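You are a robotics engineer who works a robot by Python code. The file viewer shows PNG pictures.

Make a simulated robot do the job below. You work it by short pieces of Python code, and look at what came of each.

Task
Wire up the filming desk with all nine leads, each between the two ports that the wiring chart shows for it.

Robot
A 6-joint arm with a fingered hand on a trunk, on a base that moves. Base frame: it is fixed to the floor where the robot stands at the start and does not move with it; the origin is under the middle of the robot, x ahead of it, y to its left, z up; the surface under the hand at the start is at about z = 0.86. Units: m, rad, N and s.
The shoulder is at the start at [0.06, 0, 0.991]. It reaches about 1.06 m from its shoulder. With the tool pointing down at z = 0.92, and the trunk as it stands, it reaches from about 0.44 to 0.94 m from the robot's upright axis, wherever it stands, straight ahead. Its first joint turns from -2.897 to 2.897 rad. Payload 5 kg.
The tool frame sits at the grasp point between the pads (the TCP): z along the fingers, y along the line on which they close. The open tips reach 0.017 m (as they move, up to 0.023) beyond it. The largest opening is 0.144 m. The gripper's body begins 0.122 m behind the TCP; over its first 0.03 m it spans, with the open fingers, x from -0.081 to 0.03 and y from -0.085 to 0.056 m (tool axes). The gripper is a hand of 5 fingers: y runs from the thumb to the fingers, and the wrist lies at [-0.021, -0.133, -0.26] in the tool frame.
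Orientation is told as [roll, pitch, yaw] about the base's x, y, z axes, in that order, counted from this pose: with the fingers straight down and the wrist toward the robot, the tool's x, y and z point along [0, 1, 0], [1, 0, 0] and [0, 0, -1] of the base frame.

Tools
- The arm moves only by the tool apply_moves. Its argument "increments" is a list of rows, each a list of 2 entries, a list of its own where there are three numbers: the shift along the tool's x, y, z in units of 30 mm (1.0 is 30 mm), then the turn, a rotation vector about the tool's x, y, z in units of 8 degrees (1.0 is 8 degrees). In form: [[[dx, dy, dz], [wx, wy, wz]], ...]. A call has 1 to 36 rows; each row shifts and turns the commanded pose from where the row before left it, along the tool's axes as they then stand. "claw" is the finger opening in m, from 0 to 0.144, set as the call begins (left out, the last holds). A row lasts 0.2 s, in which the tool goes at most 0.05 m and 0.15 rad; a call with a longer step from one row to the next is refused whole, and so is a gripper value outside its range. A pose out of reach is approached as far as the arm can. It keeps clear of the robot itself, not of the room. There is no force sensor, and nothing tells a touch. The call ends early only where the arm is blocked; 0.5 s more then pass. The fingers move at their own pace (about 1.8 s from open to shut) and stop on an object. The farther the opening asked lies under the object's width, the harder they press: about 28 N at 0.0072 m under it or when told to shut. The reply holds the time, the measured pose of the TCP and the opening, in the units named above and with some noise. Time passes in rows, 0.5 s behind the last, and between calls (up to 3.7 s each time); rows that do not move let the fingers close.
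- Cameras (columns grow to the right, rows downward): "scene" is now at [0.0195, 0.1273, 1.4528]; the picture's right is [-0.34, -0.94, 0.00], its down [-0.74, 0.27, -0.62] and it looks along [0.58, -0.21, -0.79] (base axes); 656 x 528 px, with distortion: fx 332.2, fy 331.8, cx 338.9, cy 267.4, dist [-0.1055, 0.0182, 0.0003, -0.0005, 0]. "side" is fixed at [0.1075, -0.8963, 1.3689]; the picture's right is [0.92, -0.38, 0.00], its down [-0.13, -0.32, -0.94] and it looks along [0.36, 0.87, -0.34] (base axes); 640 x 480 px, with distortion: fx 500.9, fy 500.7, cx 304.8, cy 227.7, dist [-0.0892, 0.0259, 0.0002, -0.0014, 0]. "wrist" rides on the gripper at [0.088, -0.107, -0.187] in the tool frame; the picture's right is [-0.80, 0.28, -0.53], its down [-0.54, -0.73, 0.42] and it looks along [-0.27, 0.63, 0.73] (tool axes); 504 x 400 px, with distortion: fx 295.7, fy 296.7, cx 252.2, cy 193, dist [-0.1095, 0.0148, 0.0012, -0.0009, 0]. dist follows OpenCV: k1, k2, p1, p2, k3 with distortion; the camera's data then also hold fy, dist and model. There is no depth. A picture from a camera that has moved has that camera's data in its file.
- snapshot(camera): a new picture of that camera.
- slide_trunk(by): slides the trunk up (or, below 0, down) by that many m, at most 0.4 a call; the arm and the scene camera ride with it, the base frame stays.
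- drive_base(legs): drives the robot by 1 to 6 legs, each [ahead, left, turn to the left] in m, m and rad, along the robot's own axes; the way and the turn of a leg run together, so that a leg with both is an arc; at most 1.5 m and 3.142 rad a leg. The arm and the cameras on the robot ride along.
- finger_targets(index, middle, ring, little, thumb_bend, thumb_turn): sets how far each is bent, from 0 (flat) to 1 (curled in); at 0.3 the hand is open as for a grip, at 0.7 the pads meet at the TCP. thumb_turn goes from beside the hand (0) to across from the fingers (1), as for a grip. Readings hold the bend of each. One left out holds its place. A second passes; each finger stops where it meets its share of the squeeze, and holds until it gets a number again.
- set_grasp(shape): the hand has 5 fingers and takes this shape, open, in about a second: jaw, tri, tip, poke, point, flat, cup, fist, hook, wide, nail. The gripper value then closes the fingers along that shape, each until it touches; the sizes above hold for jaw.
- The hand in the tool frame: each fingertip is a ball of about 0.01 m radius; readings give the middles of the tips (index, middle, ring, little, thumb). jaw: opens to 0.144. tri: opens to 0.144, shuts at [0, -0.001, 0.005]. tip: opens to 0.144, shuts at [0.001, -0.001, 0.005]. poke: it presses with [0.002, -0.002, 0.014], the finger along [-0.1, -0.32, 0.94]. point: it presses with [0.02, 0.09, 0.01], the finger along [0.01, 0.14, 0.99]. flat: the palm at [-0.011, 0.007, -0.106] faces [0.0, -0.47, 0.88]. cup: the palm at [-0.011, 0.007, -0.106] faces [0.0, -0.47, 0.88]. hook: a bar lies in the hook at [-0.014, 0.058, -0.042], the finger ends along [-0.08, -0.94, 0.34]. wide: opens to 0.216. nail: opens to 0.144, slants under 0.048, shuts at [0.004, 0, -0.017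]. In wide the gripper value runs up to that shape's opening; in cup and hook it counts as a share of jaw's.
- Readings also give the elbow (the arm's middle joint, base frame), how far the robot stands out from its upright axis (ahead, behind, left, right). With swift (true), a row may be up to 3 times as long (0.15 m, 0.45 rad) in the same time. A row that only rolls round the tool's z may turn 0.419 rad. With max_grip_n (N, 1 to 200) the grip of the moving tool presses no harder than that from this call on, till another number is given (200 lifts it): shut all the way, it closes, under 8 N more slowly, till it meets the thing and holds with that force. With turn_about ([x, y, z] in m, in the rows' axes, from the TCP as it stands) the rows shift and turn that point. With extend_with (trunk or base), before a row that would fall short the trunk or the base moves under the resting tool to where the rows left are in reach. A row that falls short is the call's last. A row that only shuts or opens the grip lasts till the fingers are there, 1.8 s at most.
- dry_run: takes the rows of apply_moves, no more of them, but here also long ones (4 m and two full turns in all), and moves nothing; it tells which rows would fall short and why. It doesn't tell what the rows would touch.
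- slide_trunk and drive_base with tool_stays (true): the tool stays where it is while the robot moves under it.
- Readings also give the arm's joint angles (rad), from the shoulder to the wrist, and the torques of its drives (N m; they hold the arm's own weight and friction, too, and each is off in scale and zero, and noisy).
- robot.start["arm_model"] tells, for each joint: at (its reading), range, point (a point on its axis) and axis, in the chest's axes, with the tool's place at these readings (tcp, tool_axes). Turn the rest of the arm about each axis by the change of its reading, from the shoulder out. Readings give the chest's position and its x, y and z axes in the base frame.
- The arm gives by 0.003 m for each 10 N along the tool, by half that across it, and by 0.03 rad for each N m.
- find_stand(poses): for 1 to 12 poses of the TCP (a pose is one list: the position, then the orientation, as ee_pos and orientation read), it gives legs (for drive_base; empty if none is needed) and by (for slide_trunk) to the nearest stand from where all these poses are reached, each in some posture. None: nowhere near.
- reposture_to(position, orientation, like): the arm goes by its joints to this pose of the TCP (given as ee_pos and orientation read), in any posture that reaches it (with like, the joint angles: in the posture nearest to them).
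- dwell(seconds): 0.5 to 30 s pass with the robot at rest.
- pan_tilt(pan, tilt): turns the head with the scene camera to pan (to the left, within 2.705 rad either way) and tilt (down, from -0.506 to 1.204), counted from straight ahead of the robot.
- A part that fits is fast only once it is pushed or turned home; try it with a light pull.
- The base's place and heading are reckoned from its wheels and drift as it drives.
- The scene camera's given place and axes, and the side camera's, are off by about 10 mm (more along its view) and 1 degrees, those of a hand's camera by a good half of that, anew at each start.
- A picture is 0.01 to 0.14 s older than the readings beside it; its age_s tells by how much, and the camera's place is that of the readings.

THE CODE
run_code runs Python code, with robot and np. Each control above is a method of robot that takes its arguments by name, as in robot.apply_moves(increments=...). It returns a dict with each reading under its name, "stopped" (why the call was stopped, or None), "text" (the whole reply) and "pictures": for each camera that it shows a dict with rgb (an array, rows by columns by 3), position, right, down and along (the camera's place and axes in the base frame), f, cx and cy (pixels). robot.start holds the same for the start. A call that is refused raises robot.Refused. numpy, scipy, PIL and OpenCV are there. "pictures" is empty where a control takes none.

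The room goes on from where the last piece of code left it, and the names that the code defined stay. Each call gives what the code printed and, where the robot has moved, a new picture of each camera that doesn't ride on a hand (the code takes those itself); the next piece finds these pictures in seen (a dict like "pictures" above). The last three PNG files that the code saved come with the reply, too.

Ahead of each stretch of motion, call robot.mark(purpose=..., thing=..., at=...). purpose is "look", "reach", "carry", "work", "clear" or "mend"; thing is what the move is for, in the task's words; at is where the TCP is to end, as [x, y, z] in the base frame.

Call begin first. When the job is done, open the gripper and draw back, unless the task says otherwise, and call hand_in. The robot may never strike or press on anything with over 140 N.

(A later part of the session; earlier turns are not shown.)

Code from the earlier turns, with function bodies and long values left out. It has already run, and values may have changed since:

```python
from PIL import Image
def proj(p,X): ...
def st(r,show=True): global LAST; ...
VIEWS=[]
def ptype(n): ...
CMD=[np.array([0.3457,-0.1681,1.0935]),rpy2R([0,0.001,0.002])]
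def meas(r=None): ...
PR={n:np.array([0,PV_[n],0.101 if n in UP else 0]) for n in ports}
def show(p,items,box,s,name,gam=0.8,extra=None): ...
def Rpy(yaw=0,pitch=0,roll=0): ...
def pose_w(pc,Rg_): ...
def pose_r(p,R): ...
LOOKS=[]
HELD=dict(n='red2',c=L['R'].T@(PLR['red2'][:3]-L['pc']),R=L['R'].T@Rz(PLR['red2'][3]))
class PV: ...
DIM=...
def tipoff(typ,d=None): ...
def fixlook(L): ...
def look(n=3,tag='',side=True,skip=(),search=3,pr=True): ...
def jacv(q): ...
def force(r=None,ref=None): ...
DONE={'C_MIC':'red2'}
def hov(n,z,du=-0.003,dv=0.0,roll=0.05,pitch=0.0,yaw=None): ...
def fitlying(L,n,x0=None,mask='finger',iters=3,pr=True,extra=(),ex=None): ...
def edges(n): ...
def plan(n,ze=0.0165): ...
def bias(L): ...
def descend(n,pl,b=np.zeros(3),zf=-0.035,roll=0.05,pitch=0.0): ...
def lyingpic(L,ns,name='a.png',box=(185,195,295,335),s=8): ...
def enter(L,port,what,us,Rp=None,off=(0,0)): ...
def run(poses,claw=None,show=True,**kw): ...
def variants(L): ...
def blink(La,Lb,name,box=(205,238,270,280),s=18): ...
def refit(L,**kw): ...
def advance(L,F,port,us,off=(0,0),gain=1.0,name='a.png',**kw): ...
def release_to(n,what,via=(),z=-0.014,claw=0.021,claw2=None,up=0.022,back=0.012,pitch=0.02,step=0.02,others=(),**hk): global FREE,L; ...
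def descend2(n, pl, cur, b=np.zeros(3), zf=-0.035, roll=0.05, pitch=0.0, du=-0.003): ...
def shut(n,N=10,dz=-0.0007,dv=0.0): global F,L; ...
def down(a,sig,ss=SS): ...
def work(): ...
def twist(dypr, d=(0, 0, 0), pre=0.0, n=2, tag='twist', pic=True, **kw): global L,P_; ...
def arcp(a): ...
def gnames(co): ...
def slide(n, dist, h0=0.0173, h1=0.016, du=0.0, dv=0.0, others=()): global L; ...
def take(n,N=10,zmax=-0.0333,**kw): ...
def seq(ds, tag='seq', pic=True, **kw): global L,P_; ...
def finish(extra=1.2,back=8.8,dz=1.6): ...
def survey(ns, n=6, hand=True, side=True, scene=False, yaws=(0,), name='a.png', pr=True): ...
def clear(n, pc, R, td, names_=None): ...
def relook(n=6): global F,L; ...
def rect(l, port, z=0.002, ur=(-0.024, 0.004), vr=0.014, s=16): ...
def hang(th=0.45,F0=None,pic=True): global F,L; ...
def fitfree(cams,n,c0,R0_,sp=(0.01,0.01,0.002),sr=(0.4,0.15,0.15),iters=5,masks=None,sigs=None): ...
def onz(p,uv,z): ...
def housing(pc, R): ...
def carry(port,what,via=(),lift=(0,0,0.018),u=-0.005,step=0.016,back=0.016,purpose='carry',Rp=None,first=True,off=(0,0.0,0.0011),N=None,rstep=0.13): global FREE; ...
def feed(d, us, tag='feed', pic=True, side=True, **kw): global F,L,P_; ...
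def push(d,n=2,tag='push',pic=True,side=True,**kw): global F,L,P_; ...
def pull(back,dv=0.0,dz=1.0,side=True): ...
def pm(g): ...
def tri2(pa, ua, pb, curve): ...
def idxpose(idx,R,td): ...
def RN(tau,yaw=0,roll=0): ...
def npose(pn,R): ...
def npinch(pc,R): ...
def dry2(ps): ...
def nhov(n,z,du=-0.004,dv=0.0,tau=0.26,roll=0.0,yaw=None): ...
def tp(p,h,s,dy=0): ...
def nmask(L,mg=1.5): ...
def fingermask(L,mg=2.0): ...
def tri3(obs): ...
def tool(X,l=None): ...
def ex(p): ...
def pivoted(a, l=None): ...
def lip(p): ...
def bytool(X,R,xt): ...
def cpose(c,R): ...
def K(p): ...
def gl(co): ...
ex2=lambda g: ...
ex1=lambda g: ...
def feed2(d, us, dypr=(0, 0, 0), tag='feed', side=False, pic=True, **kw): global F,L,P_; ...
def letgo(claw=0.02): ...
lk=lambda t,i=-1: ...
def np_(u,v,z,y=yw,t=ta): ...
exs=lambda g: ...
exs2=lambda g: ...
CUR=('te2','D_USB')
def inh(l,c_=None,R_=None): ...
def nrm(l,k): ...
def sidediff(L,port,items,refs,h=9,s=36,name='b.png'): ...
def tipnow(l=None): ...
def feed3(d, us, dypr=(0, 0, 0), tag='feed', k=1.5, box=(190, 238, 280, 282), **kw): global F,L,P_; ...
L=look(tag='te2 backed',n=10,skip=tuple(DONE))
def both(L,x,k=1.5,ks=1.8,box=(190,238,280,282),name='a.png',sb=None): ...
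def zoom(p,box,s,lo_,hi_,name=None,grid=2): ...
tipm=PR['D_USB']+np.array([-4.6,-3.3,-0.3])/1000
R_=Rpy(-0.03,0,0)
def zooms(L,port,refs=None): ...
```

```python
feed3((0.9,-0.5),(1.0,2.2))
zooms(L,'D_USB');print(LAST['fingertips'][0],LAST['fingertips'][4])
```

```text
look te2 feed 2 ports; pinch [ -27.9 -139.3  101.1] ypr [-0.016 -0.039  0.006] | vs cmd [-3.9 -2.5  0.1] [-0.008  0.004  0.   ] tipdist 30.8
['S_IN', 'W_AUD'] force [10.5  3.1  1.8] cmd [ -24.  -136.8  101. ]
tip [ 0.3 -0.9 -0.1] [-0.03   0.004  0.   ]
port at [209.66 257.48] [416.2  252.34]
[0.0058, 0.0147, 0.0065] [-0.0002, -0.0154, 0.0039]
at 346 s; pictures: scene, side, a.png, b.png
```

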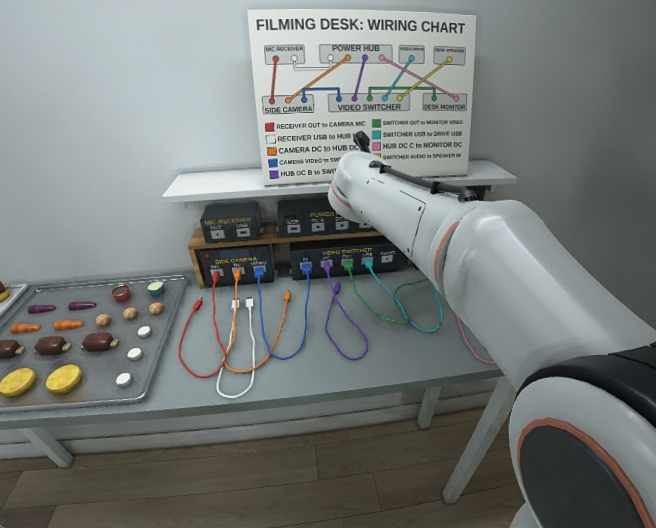

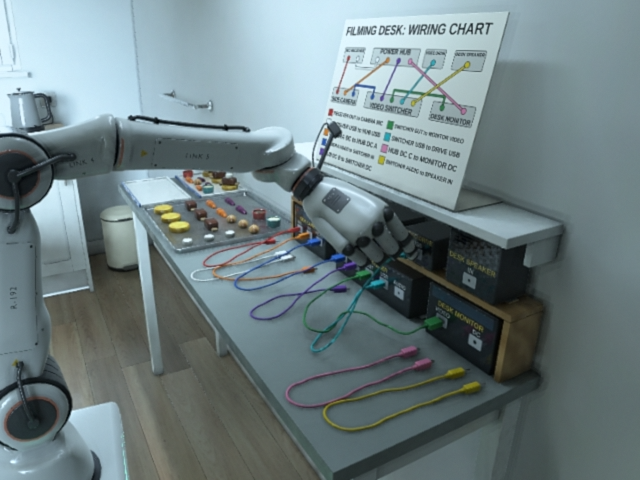

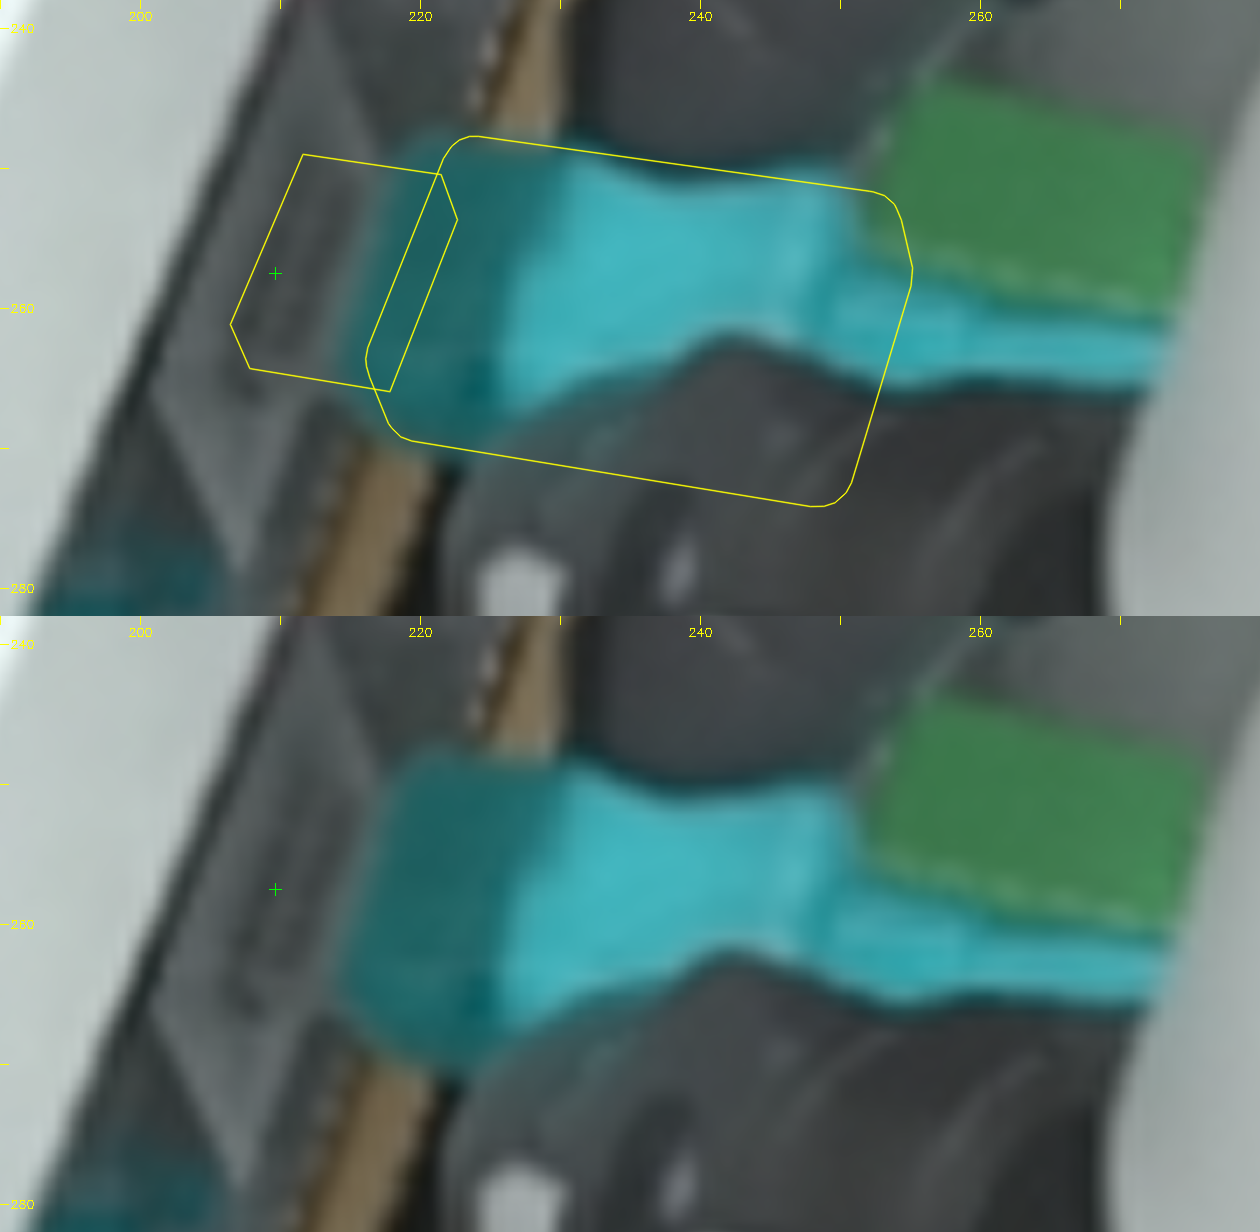

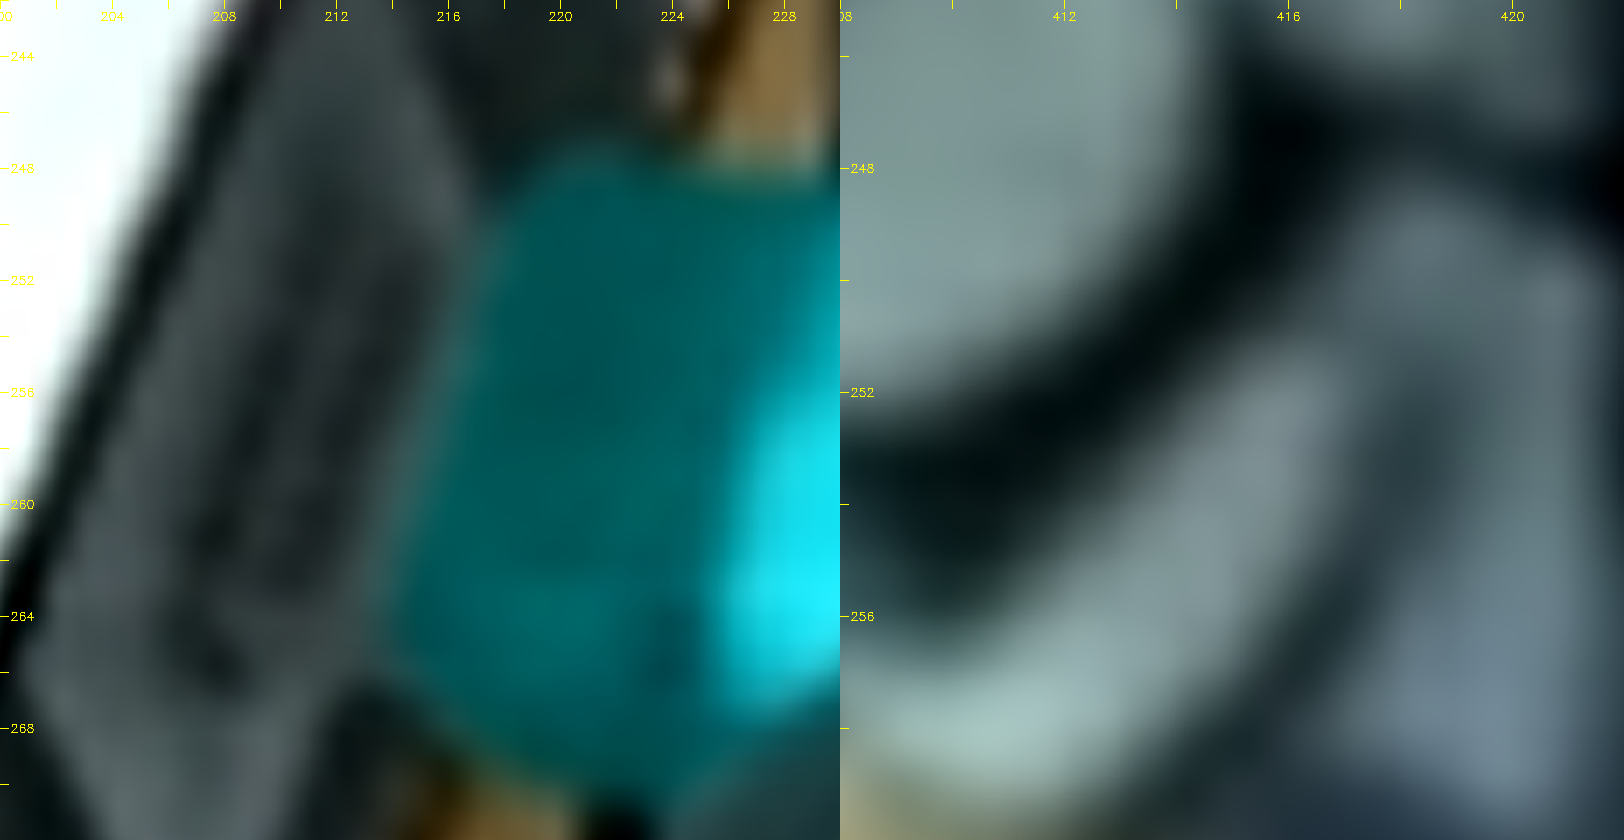

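```python
fd=[l for l in LOOKS if l['tag']=='te2 feed']
for l in [lk('te1 pre'),lk('te1 feed')]+[x for x in LOOKS if x['tag']=='te1 push']+[lk('te1 pull'),lk('te2 pre')]+fd: print(l['tag'],l['r']['t'],l['r']['gripper_width'],(np.array(l['r']['fingertips'])[[0,4]]*1000).round(1).tolist(),l['r']['bend'],l['r']['joint torques'])
bx=(170,130,370,330)
Image.fromarray(np.hstack([show(nrm(l,1.4),[],bx,4,None,0.8) for l in fd[-2:]])).save('a.png')
Image.fromarray(np.hstack([zoom(l['side'],(340,180,440,280),8,0,150,grid=10) for l in fd[-2:]])).save('b.png')
```

```text
te1 pre 273.1 0.0135 [[2.2, 16.4, 6.0], [0.8, -14.9, 5.1]] [0.66, 1.0, 1.0, 1.0, 0.67, 1.0] [0.82, -19.38, 0.08, -13.55, -2.31, -0.42, -0.02]
te1 feed 274.2 0.0135 [[2.2, 16.4, 6.0], [0.8, -14.9, 5.1]] [0.66, 1.0, 1.0, 1.0, 0.67, 1.0] [0.03, -19.59, -0.4, -13.84, -2.58, -1.02, 0.04]
te1 push 277.3 0.0127 [[2.2, 16.4, 6.0], [-0.8, -15.3, 3.3]] [0.66, 1.0, 1.0, 1.0, 0.68, 1.0] [0.33, -19.71, -0.25, -15.91, -2.89, -1.81, 0.13]
te1 push 281.6 0.0132 [[2.2, 16.4, 6.0], [-1.4, -15.1, 3.5]] [0.66, 1.0, 1.0, 1.0, 0.67, 1.0] [-1.28, -19.41, -0.4, -17.01, -3.37, -3.22, 0.27]
te1 push 285.7 0.0134 [[2.2, 16.4, 6.0], [0.5, -14.8, 4.0]] [0.66, 1.0, 1.0, 1.0, 0.67, 1.0] [0.22, -19.76, -0.25, -18.58, -4.03, -3.59, 0.47]
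te1 pull 286.6 0.0133 [[2.2, 16.4, 6.0], [0.5, -14.8, 4.0]] [0.66, 1.0, 1.0, 1.0, 0.67, 1.0] [0.06, -21.06, -0.03, -13.09, -2.22, -0.27, -0.1]
te2 pre 339.6 0.0078 [[1.4, 13.5, 6.7], [-1.5, -17.4, 4.5]] [0.67, 1.0, 1.0, 1.0, 0.67, 1.0] [0.73, -18.78, -0.09, -14.19, -2.5, -1.32, 0.01]
te2 feed 340.7 0.0078 [[1.4, 13.5, 6.7], [-1.5, -17.4, 4.5]] [0.67, 1.0, 1.0, 1.0, 0.67, 1.0] [0.75, -19.35, -0.39, -13.94, -2.49, -1.27, -0.05]
te2 feed 341.5 0.0065 [[1.4, 13.5, 6.7], [-5.8, -15.1, 4.6]] [0.66, 1.0, 1.0, 1.0, 0.68, 1.0] [0.06, -18.09, -0.15, -15.54, -2.66, -1.82, 0.08]
te2 feed 343.2 0.0066 [[1.9, 14.7, 6.0], [0.9, -16.3, 5.6]] [0.66, 1.0, 1.0, 1.0, 0.68, 1.0] [0.82, -19.69, -0.4, -14.46, -2.48, -1.35, 0.02]
te2 feed 344.2 0.0066 [[1.9, 14.7, 6.0], [-1.8, -15.8, 4.1]] [0.66, 1.0, 1.0, 1.0, 0.68, 1.0] [0.32, -18.62, 0.16, -14.34, -2.45, -1.74, -0.03]
te2 feed 345.2 0.0066 [[1.9, 14.7, 6.0], [-1.8, -15.8, 4.1]] [0.66, 1.0, 1.0, 1.0, 0.68, 1.0] [-0.01, -17.79, -0.2, -15.05, -2.57, -1.79, 0.04]
te2 feed 345.9 0.0063 [[5.8, 14.7, 6.5], [-0.2, -15.4, 3.9]] [0.66, 1.0, 1.0, 1.0, 0.68, 1.0] [-2.28, -18.33, -0.42, -17.51, -2.95, -3.83, 0.22]
at 346 s; pictures: a.png, b.png
```

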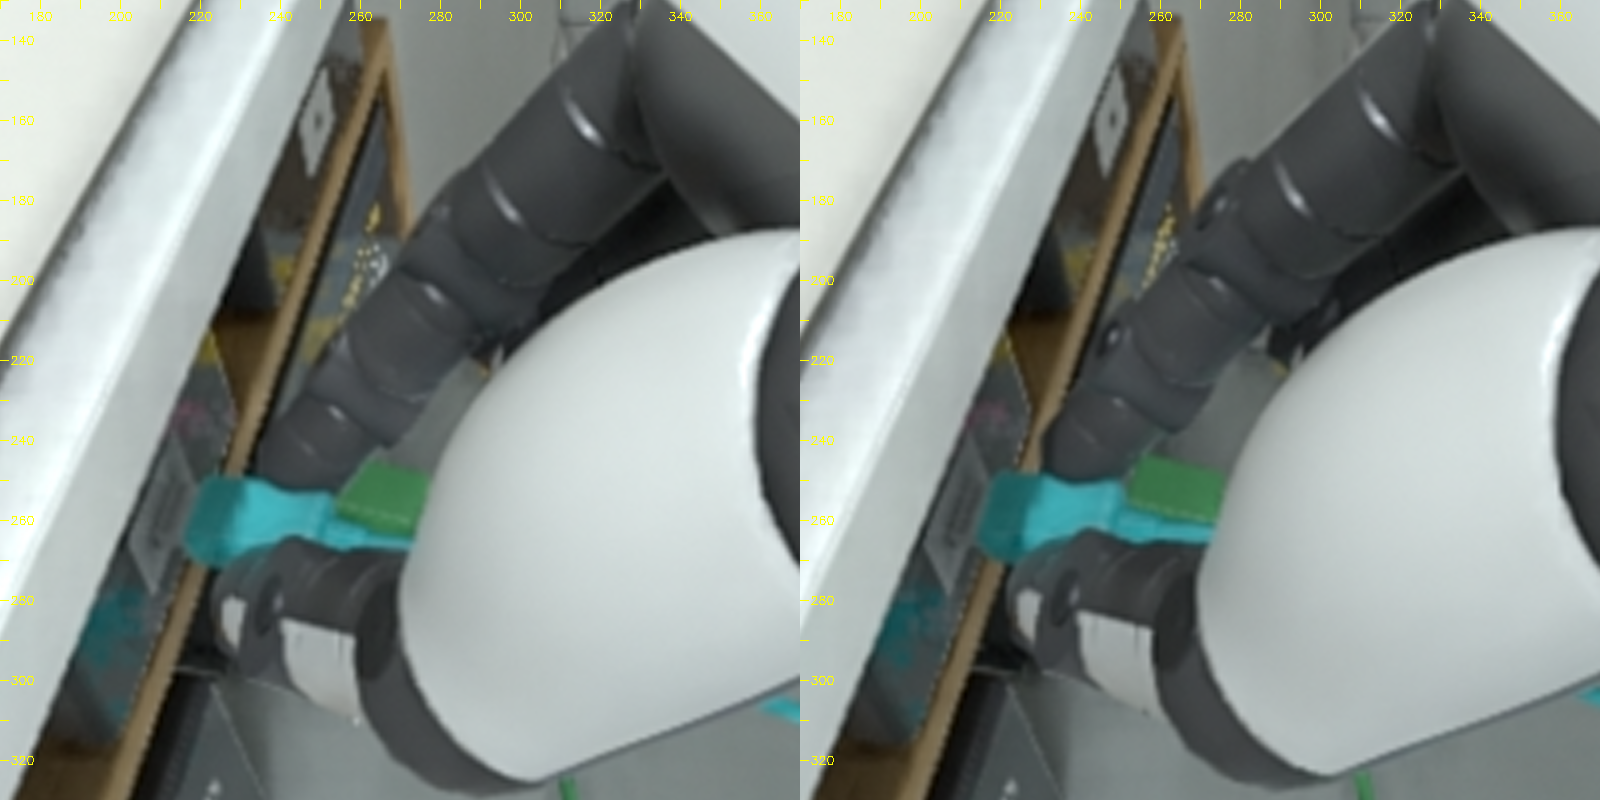

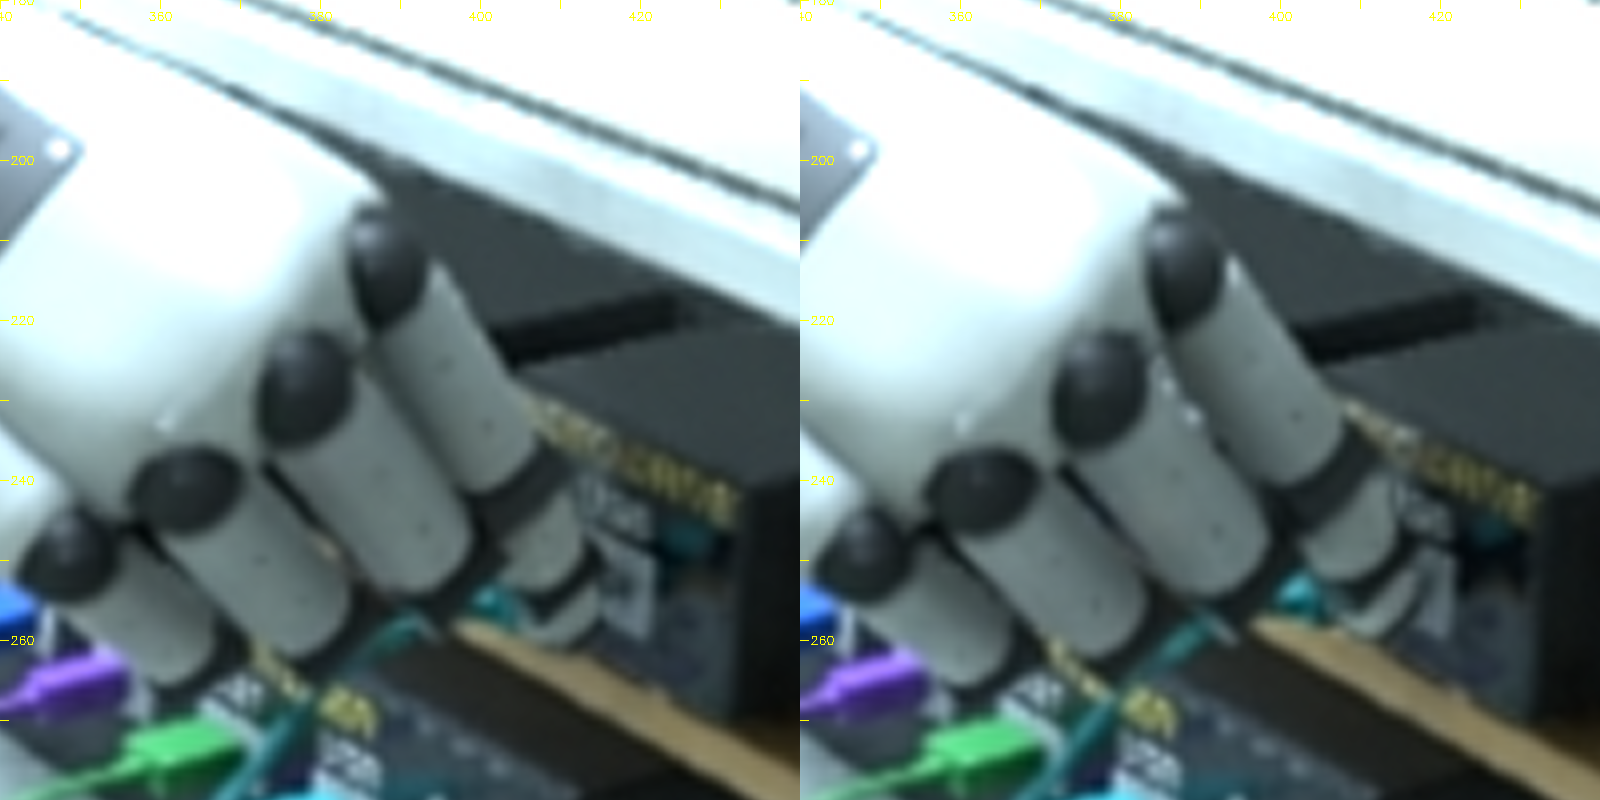

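```python
feed3((-0.2,0.0),(1.5,3.0))
zooms(L,'D_USB');print(LAST['fingertips'][0],LAST['fingertips'][4])
```

```text
look te2 feed 1 ports; pinch [ -24.4 -137.6  103. ] ypr [-0.014 -0.04   0.005] | vs cmd [-3.5 -0.6  2. ] [-0.006  0.002 -0.001] tipdist 31.0
['W_AUD'] force [ 9.6  1.2 -0.3] cmd [ -21. -137.  101.]
tip [3.7 0.8 1.9] [-0.028  0.002 -0.001]
port at [214.79 257.58] [416.2  252.34]
[0.0008, 0.0152, 0.0054] [-0.0009, -0.0158, 0.0052]
at 347 s; pictures: scene, side, a.png, b.png
```

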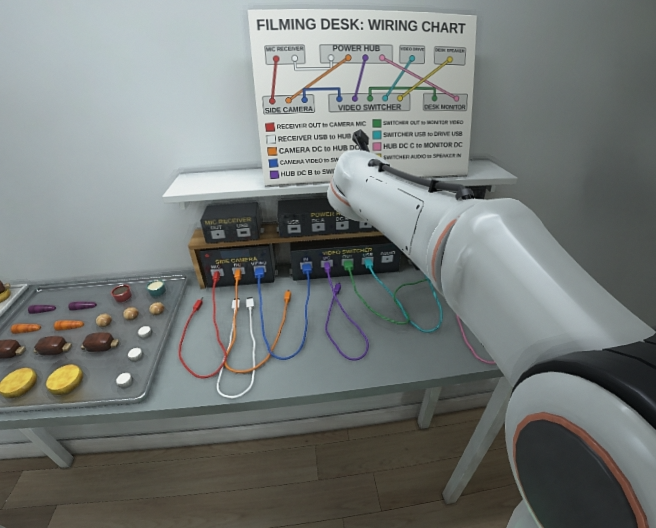

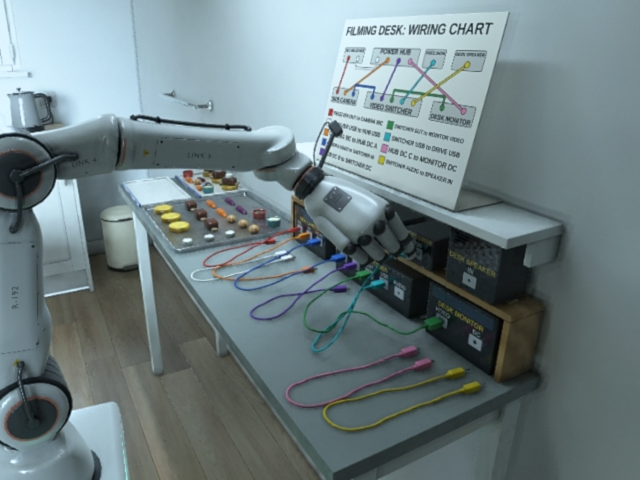

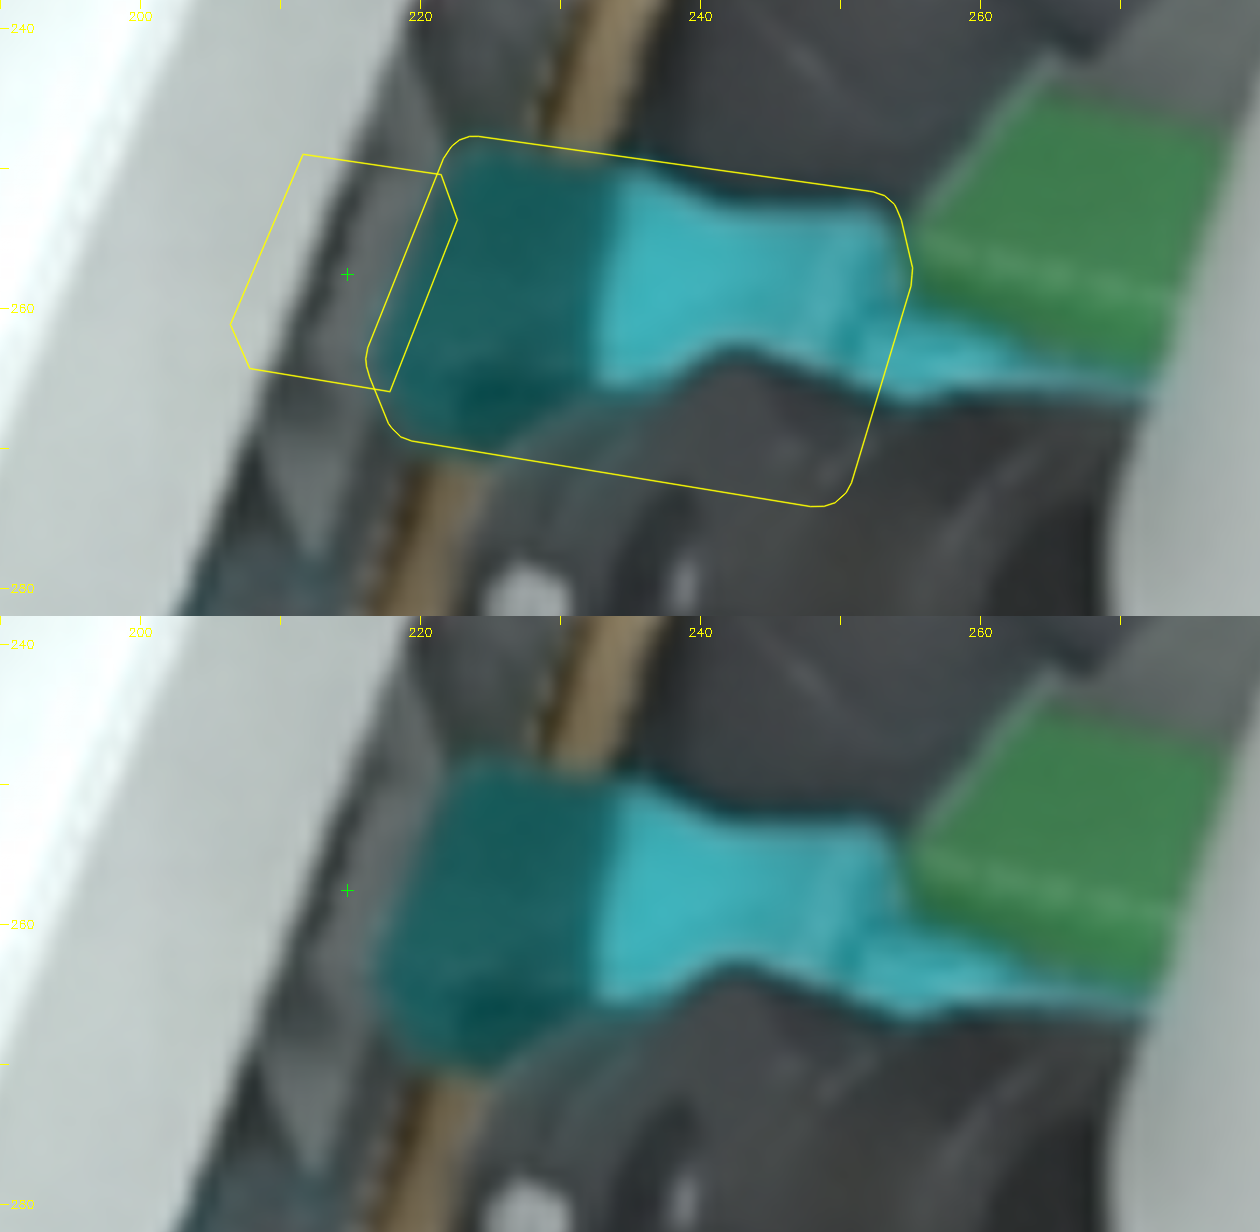

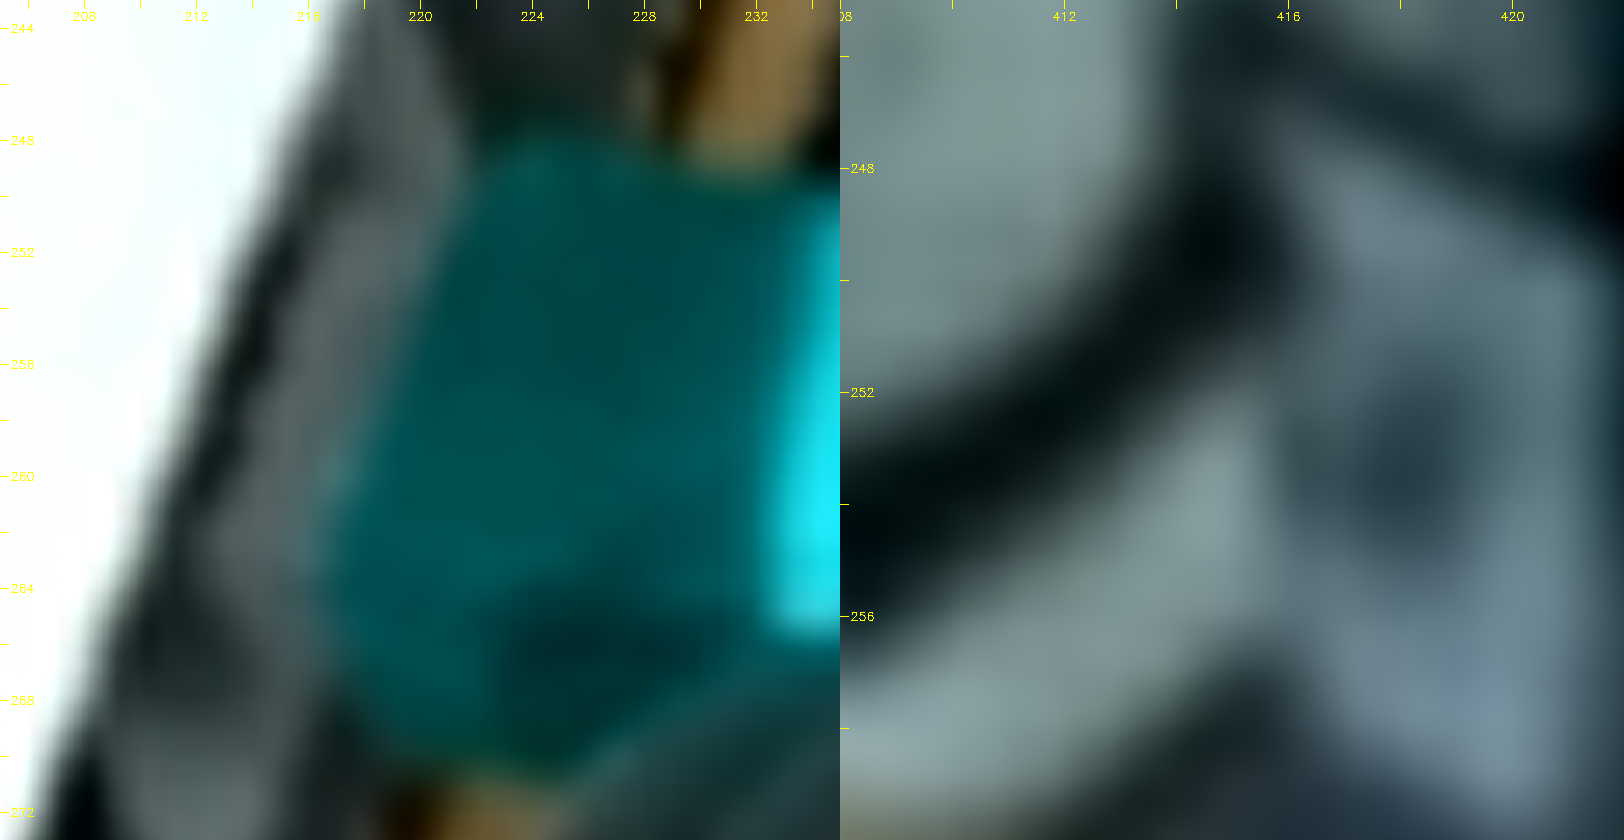

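```python
def gapnow(L,port,name='a.png',k=1.5,box=(190,238,280,282)):
    # the plug drawn at home, for comparison with its rear edge
    n=CUR[0];typ=ptype(n);x=(PR[port]-[DIM[typ][0]/2+0.0002,0,0],np.eye(3),typ)
    Image.fromarray(np.vstack([show(nrm(L,k),y,box,14,None,0.8) for y in([x],[])])).save(name)
P_=dict(c=PR['D_USB']-[0.020,0,0])
push((5.5,0.0,-0.6),n=3,side=False);print(list(VIEWS[L['i']]['ob']),LAST['fingertips'][0],LAST['fingertips'][4])
gapnow(L,'D_USB','b.png')
```

```text
look te2 push 1 ports; pinch [ -20.1 -138.4  102.2] ypr [-0.013 -0.04   0.005] | vs cmd [-4.6 -1.4  1.8] [-0.005  0.002 -0.001] tipdist 31.1
force [11.6  1.5 -0.7] cmd [ -15.5 -137.   100.4]
in port D_USB gap mm 2.27 ypr [-0.014  0.017 -0.033] off [ 0.3 -0.2] cost 39.5
plug in hand mm [ 4.  -1.1 -1.1] tips [[-4.2, -15.1, 2.2], [-4.6, 16.0, 0.6]]
['W_AUD'] [0.0008, 0.0152, 0.0054] [-0.001, -0.0158, 0.0037]
at 347 s; pictures: scene, side, a.png, b.png
```

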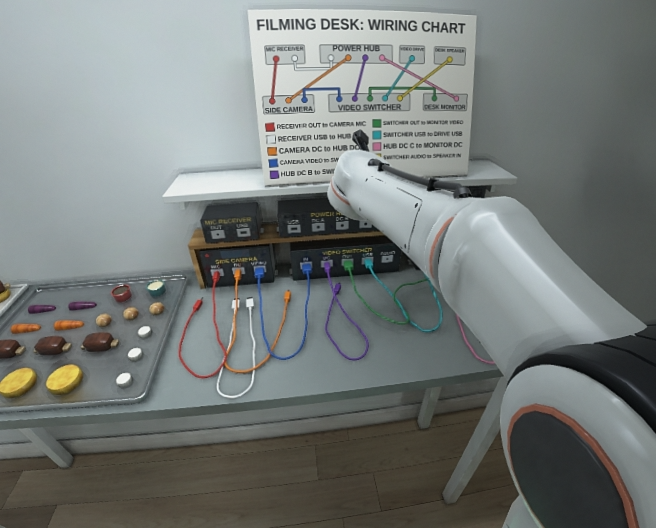

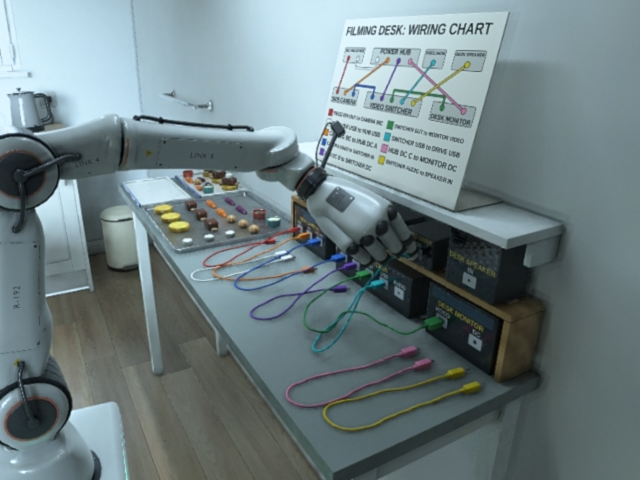

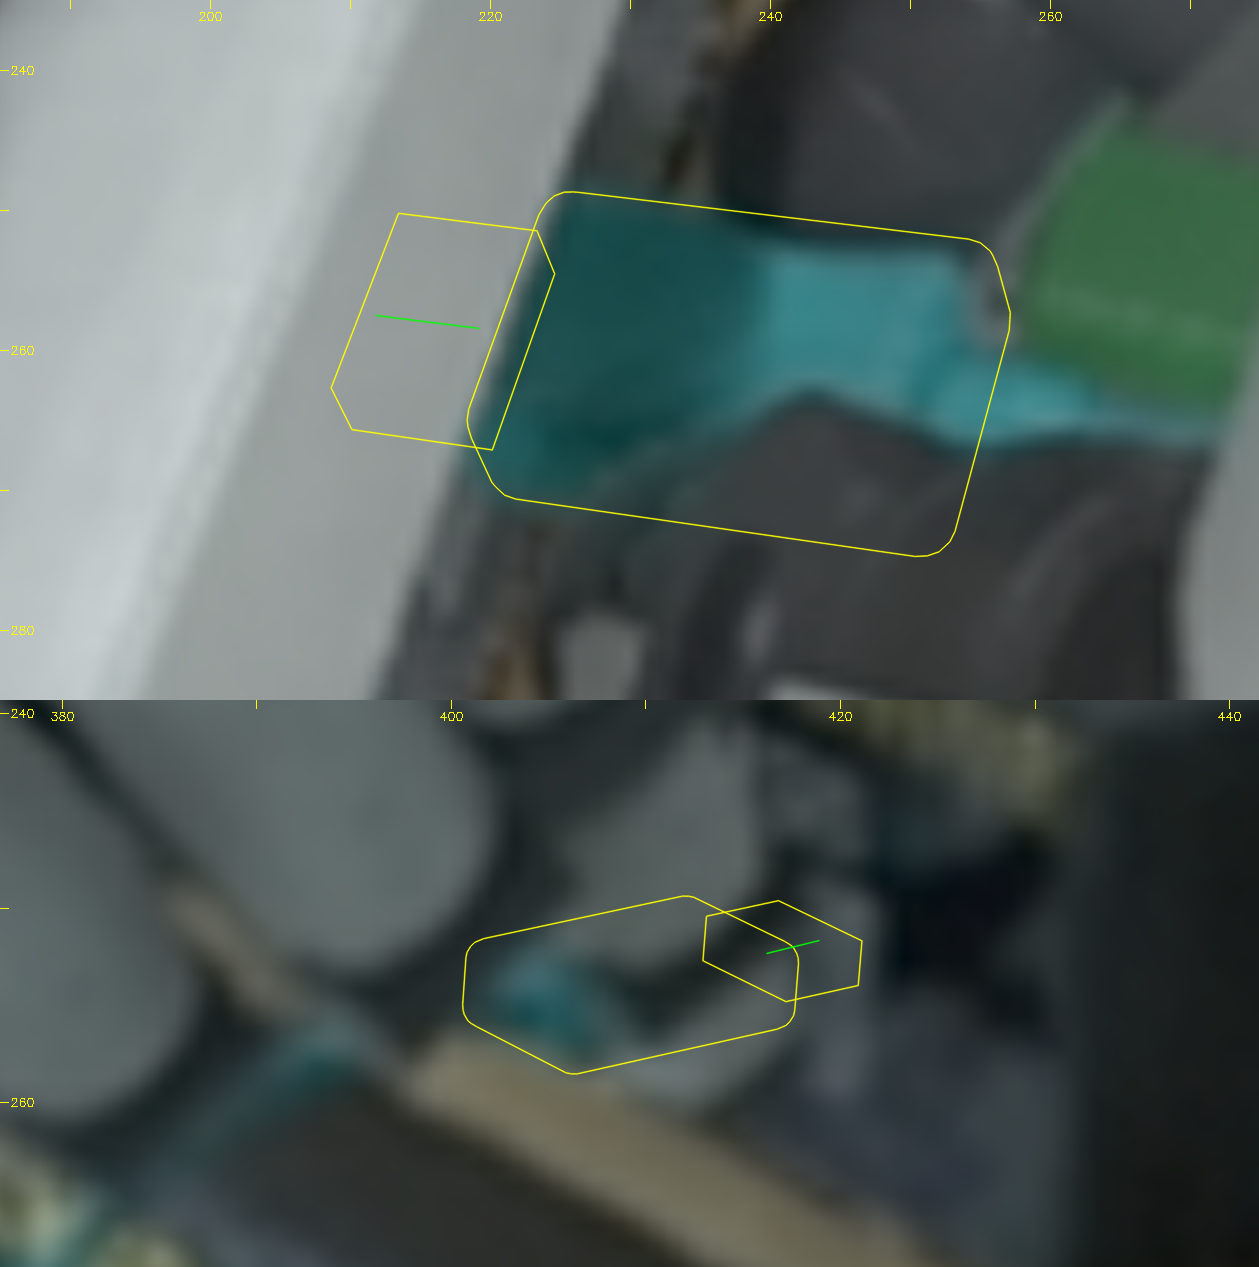

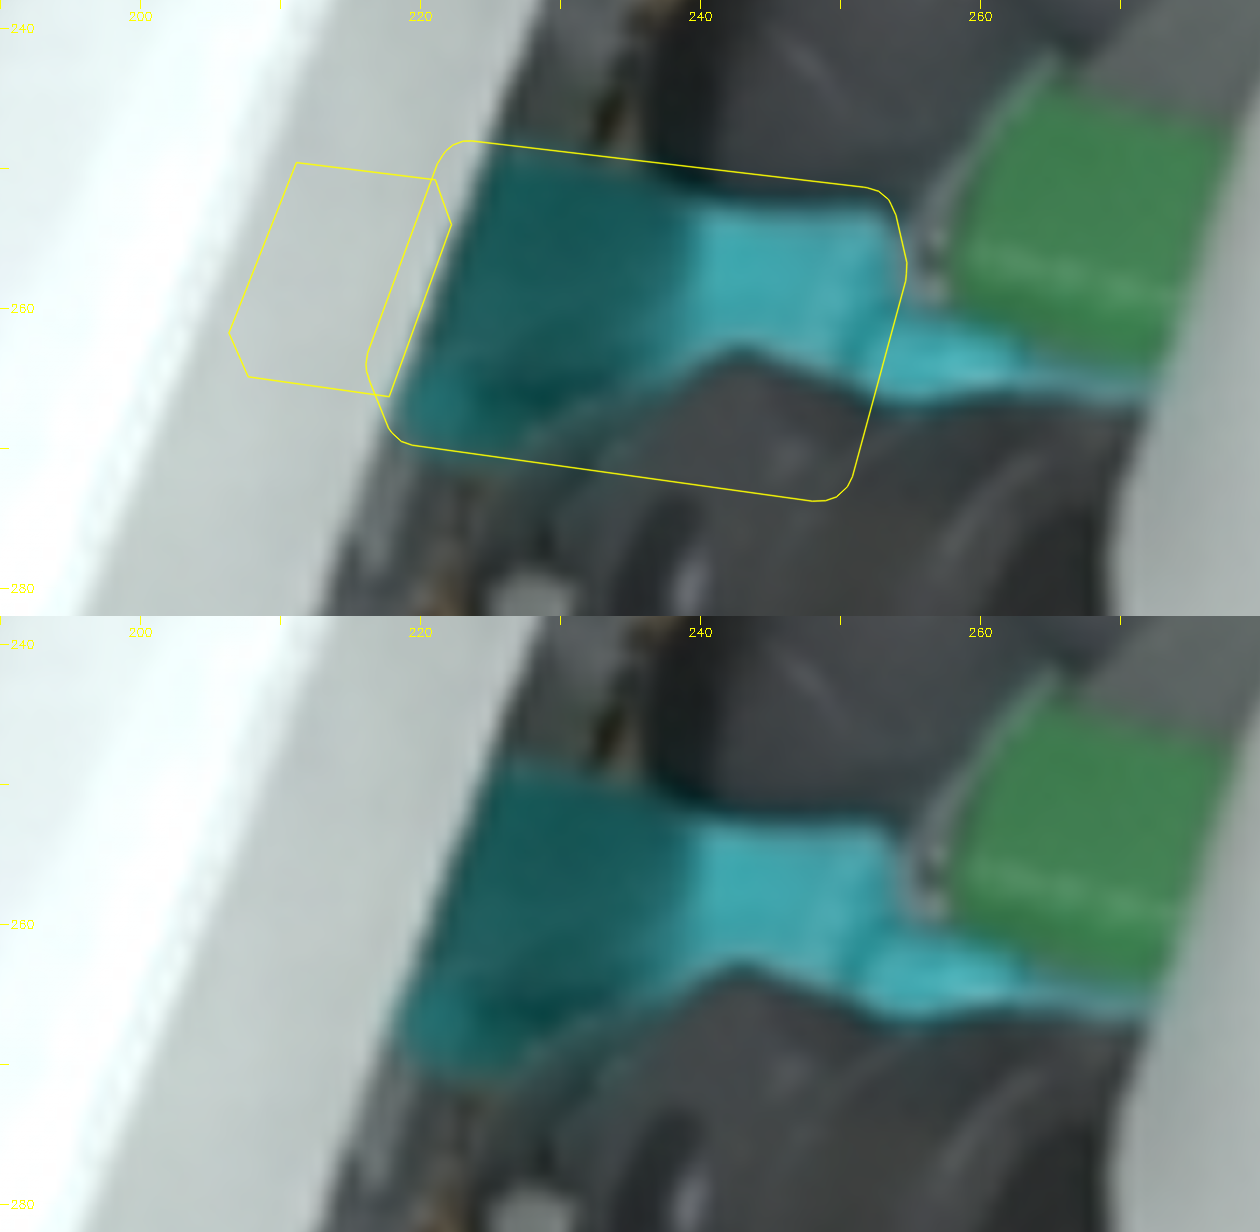

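```python
push((4.0,0.1,-0.3),n=2,side=False,pic=False);print(list(VIEWS[L['i']]['ob']),LAST['fingertips'][0],LAST['fingertips'][4])
gapnow(L,'D_USB','b.png')
```

```text
look te2 push 1 ports; pinch [ -19.1 -139.5  102.4] ypr [-0.013 -0.041  0.008] | vs cmd [-7.6 -2.6  2.3] [-0.005  0.001  0.003] tipdist 31.7
force [17.8  0.4 -3. ] cmd [ -11.5 -136.9  100.1]
in port D_USB gap mm 3.55 ypr [-0.011  0.078 -0.04 ] off [ 0.3 -0.1] cost 43.0
plug in hand mm [ 1.7 -0.1 -0.4] tips [[-1.9, -16.1, 1.5], [-2.7, 15.6, -0.5]]
['W_AUD'] [0.0008, 0.0152, 0.0054] [-0.0016, -0.0164, 0.0037]
at 348 s; pictures: scene, side, b.png
```

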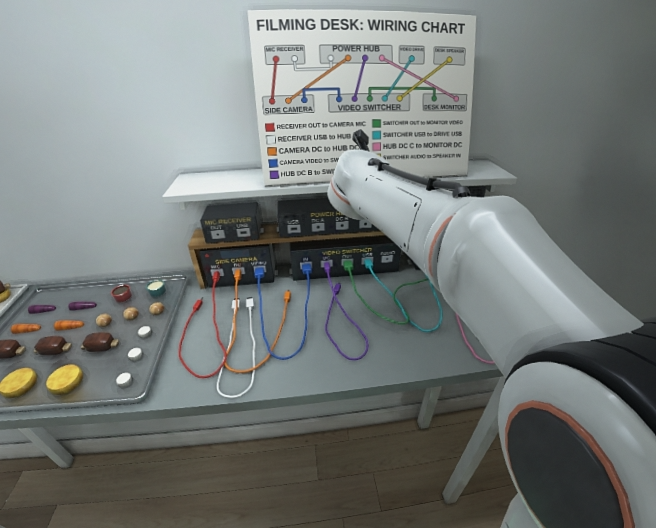

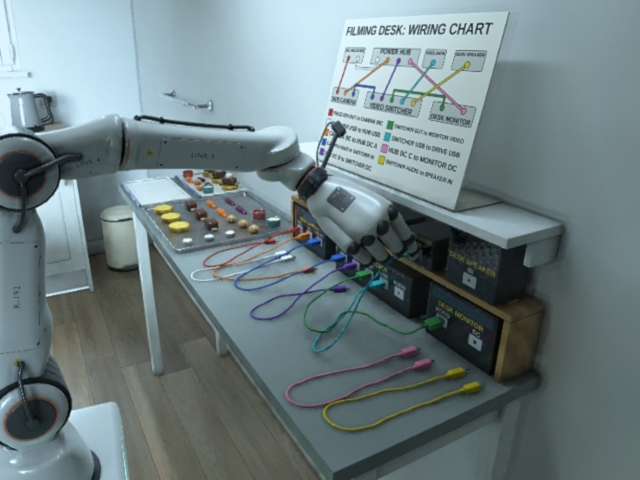

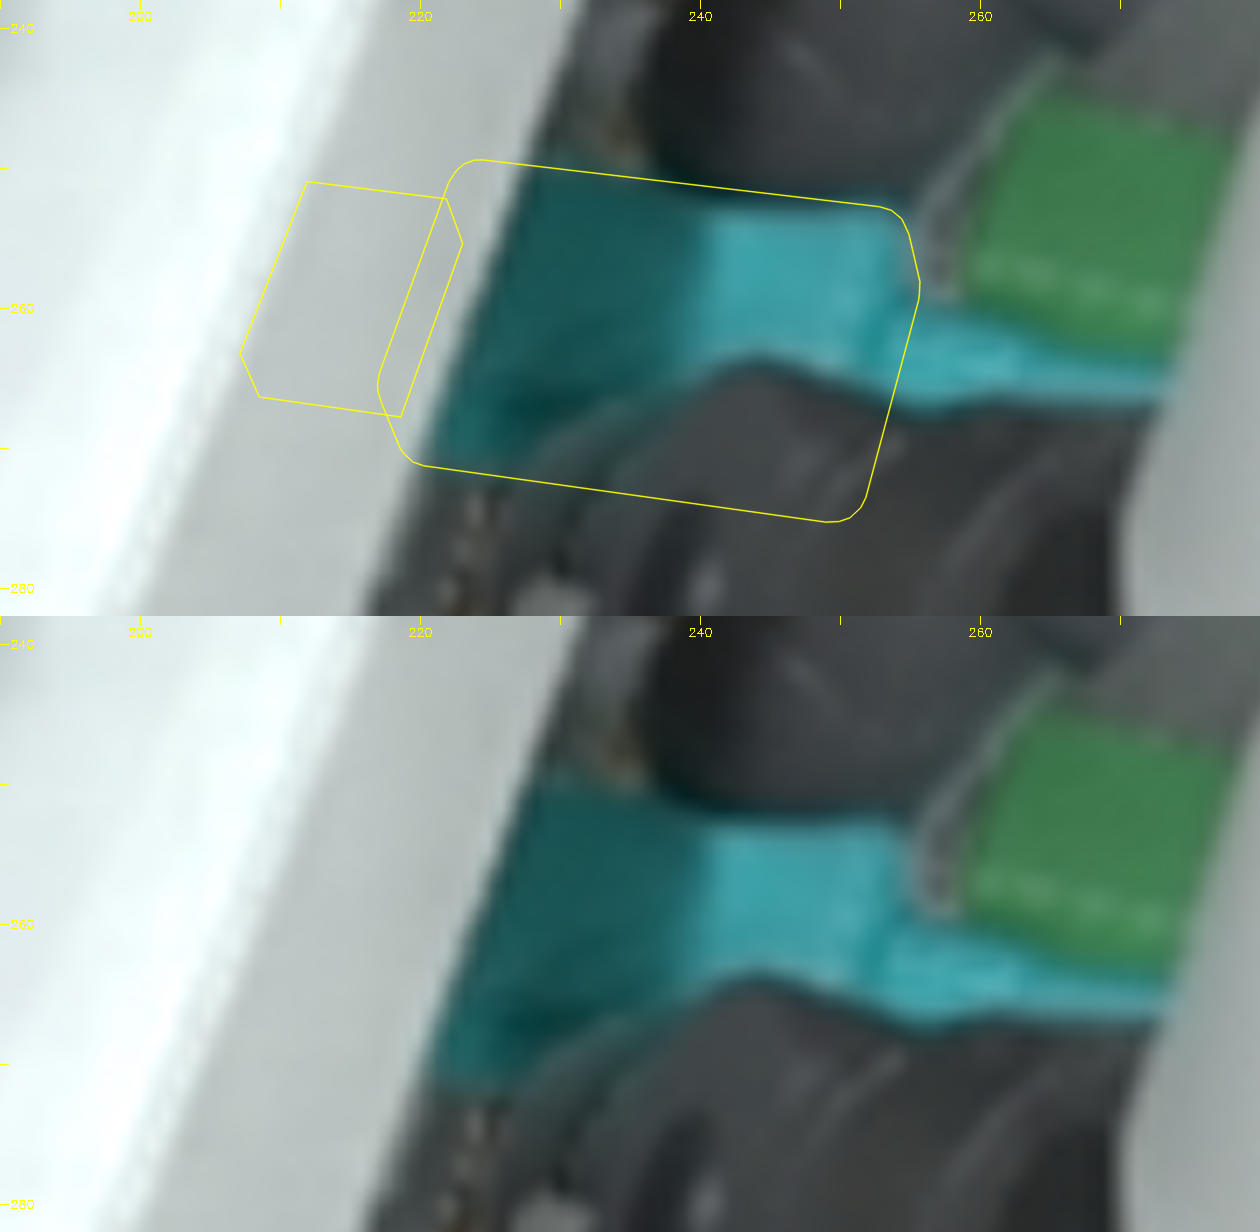

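```python
def push2(d,n=2,**kw):
    global L
    cp,cR=pose_r(*CMD);d=np.array(d,float)/1000
    run([pose_w(cp+d*[(i+1)/n,1,1],cR) for i in range(n)],show=False,**kw)
    L=look(tag=CUR[0]+' push',n=5,skip=tuple(DONE)+(CUR[1],));print(list(VIEWS[L['i']]['ob']),'force',force(),'cmd',(L['cmd'][0]*1000).round(1),'read',(pose_r(*meas())[0]*1000).round(1),LAST['fingertips'][0],LAST['fingertips'][4])
    gapnow(L,CUR[1],'b.png')
print((pose_r(*meas())[0]*1000).round(1))
push2((1.6,0.3,1.3))
```

```text
[ -19.5 -138.8  102.7]
look te2 push 1 ports; pinch [ -17.9 -139.1  103. ] ypr [-0.017 -0.039  0.009] | vs cmd [-8.  -2.5  1.6] [-0.009  0.003  0.003] tipdist 30.4
['W_AUD'] force [20.8  1.4 -0.5] cmd [  -9.9 -136.6  101.4] read [ -18.3 -139.3  103.8] [0.0008, 0.0152, 0.0054] [-0.0039, -0.0148, 0.0043]
at 349 s; pictures: scene, side, b.png
```

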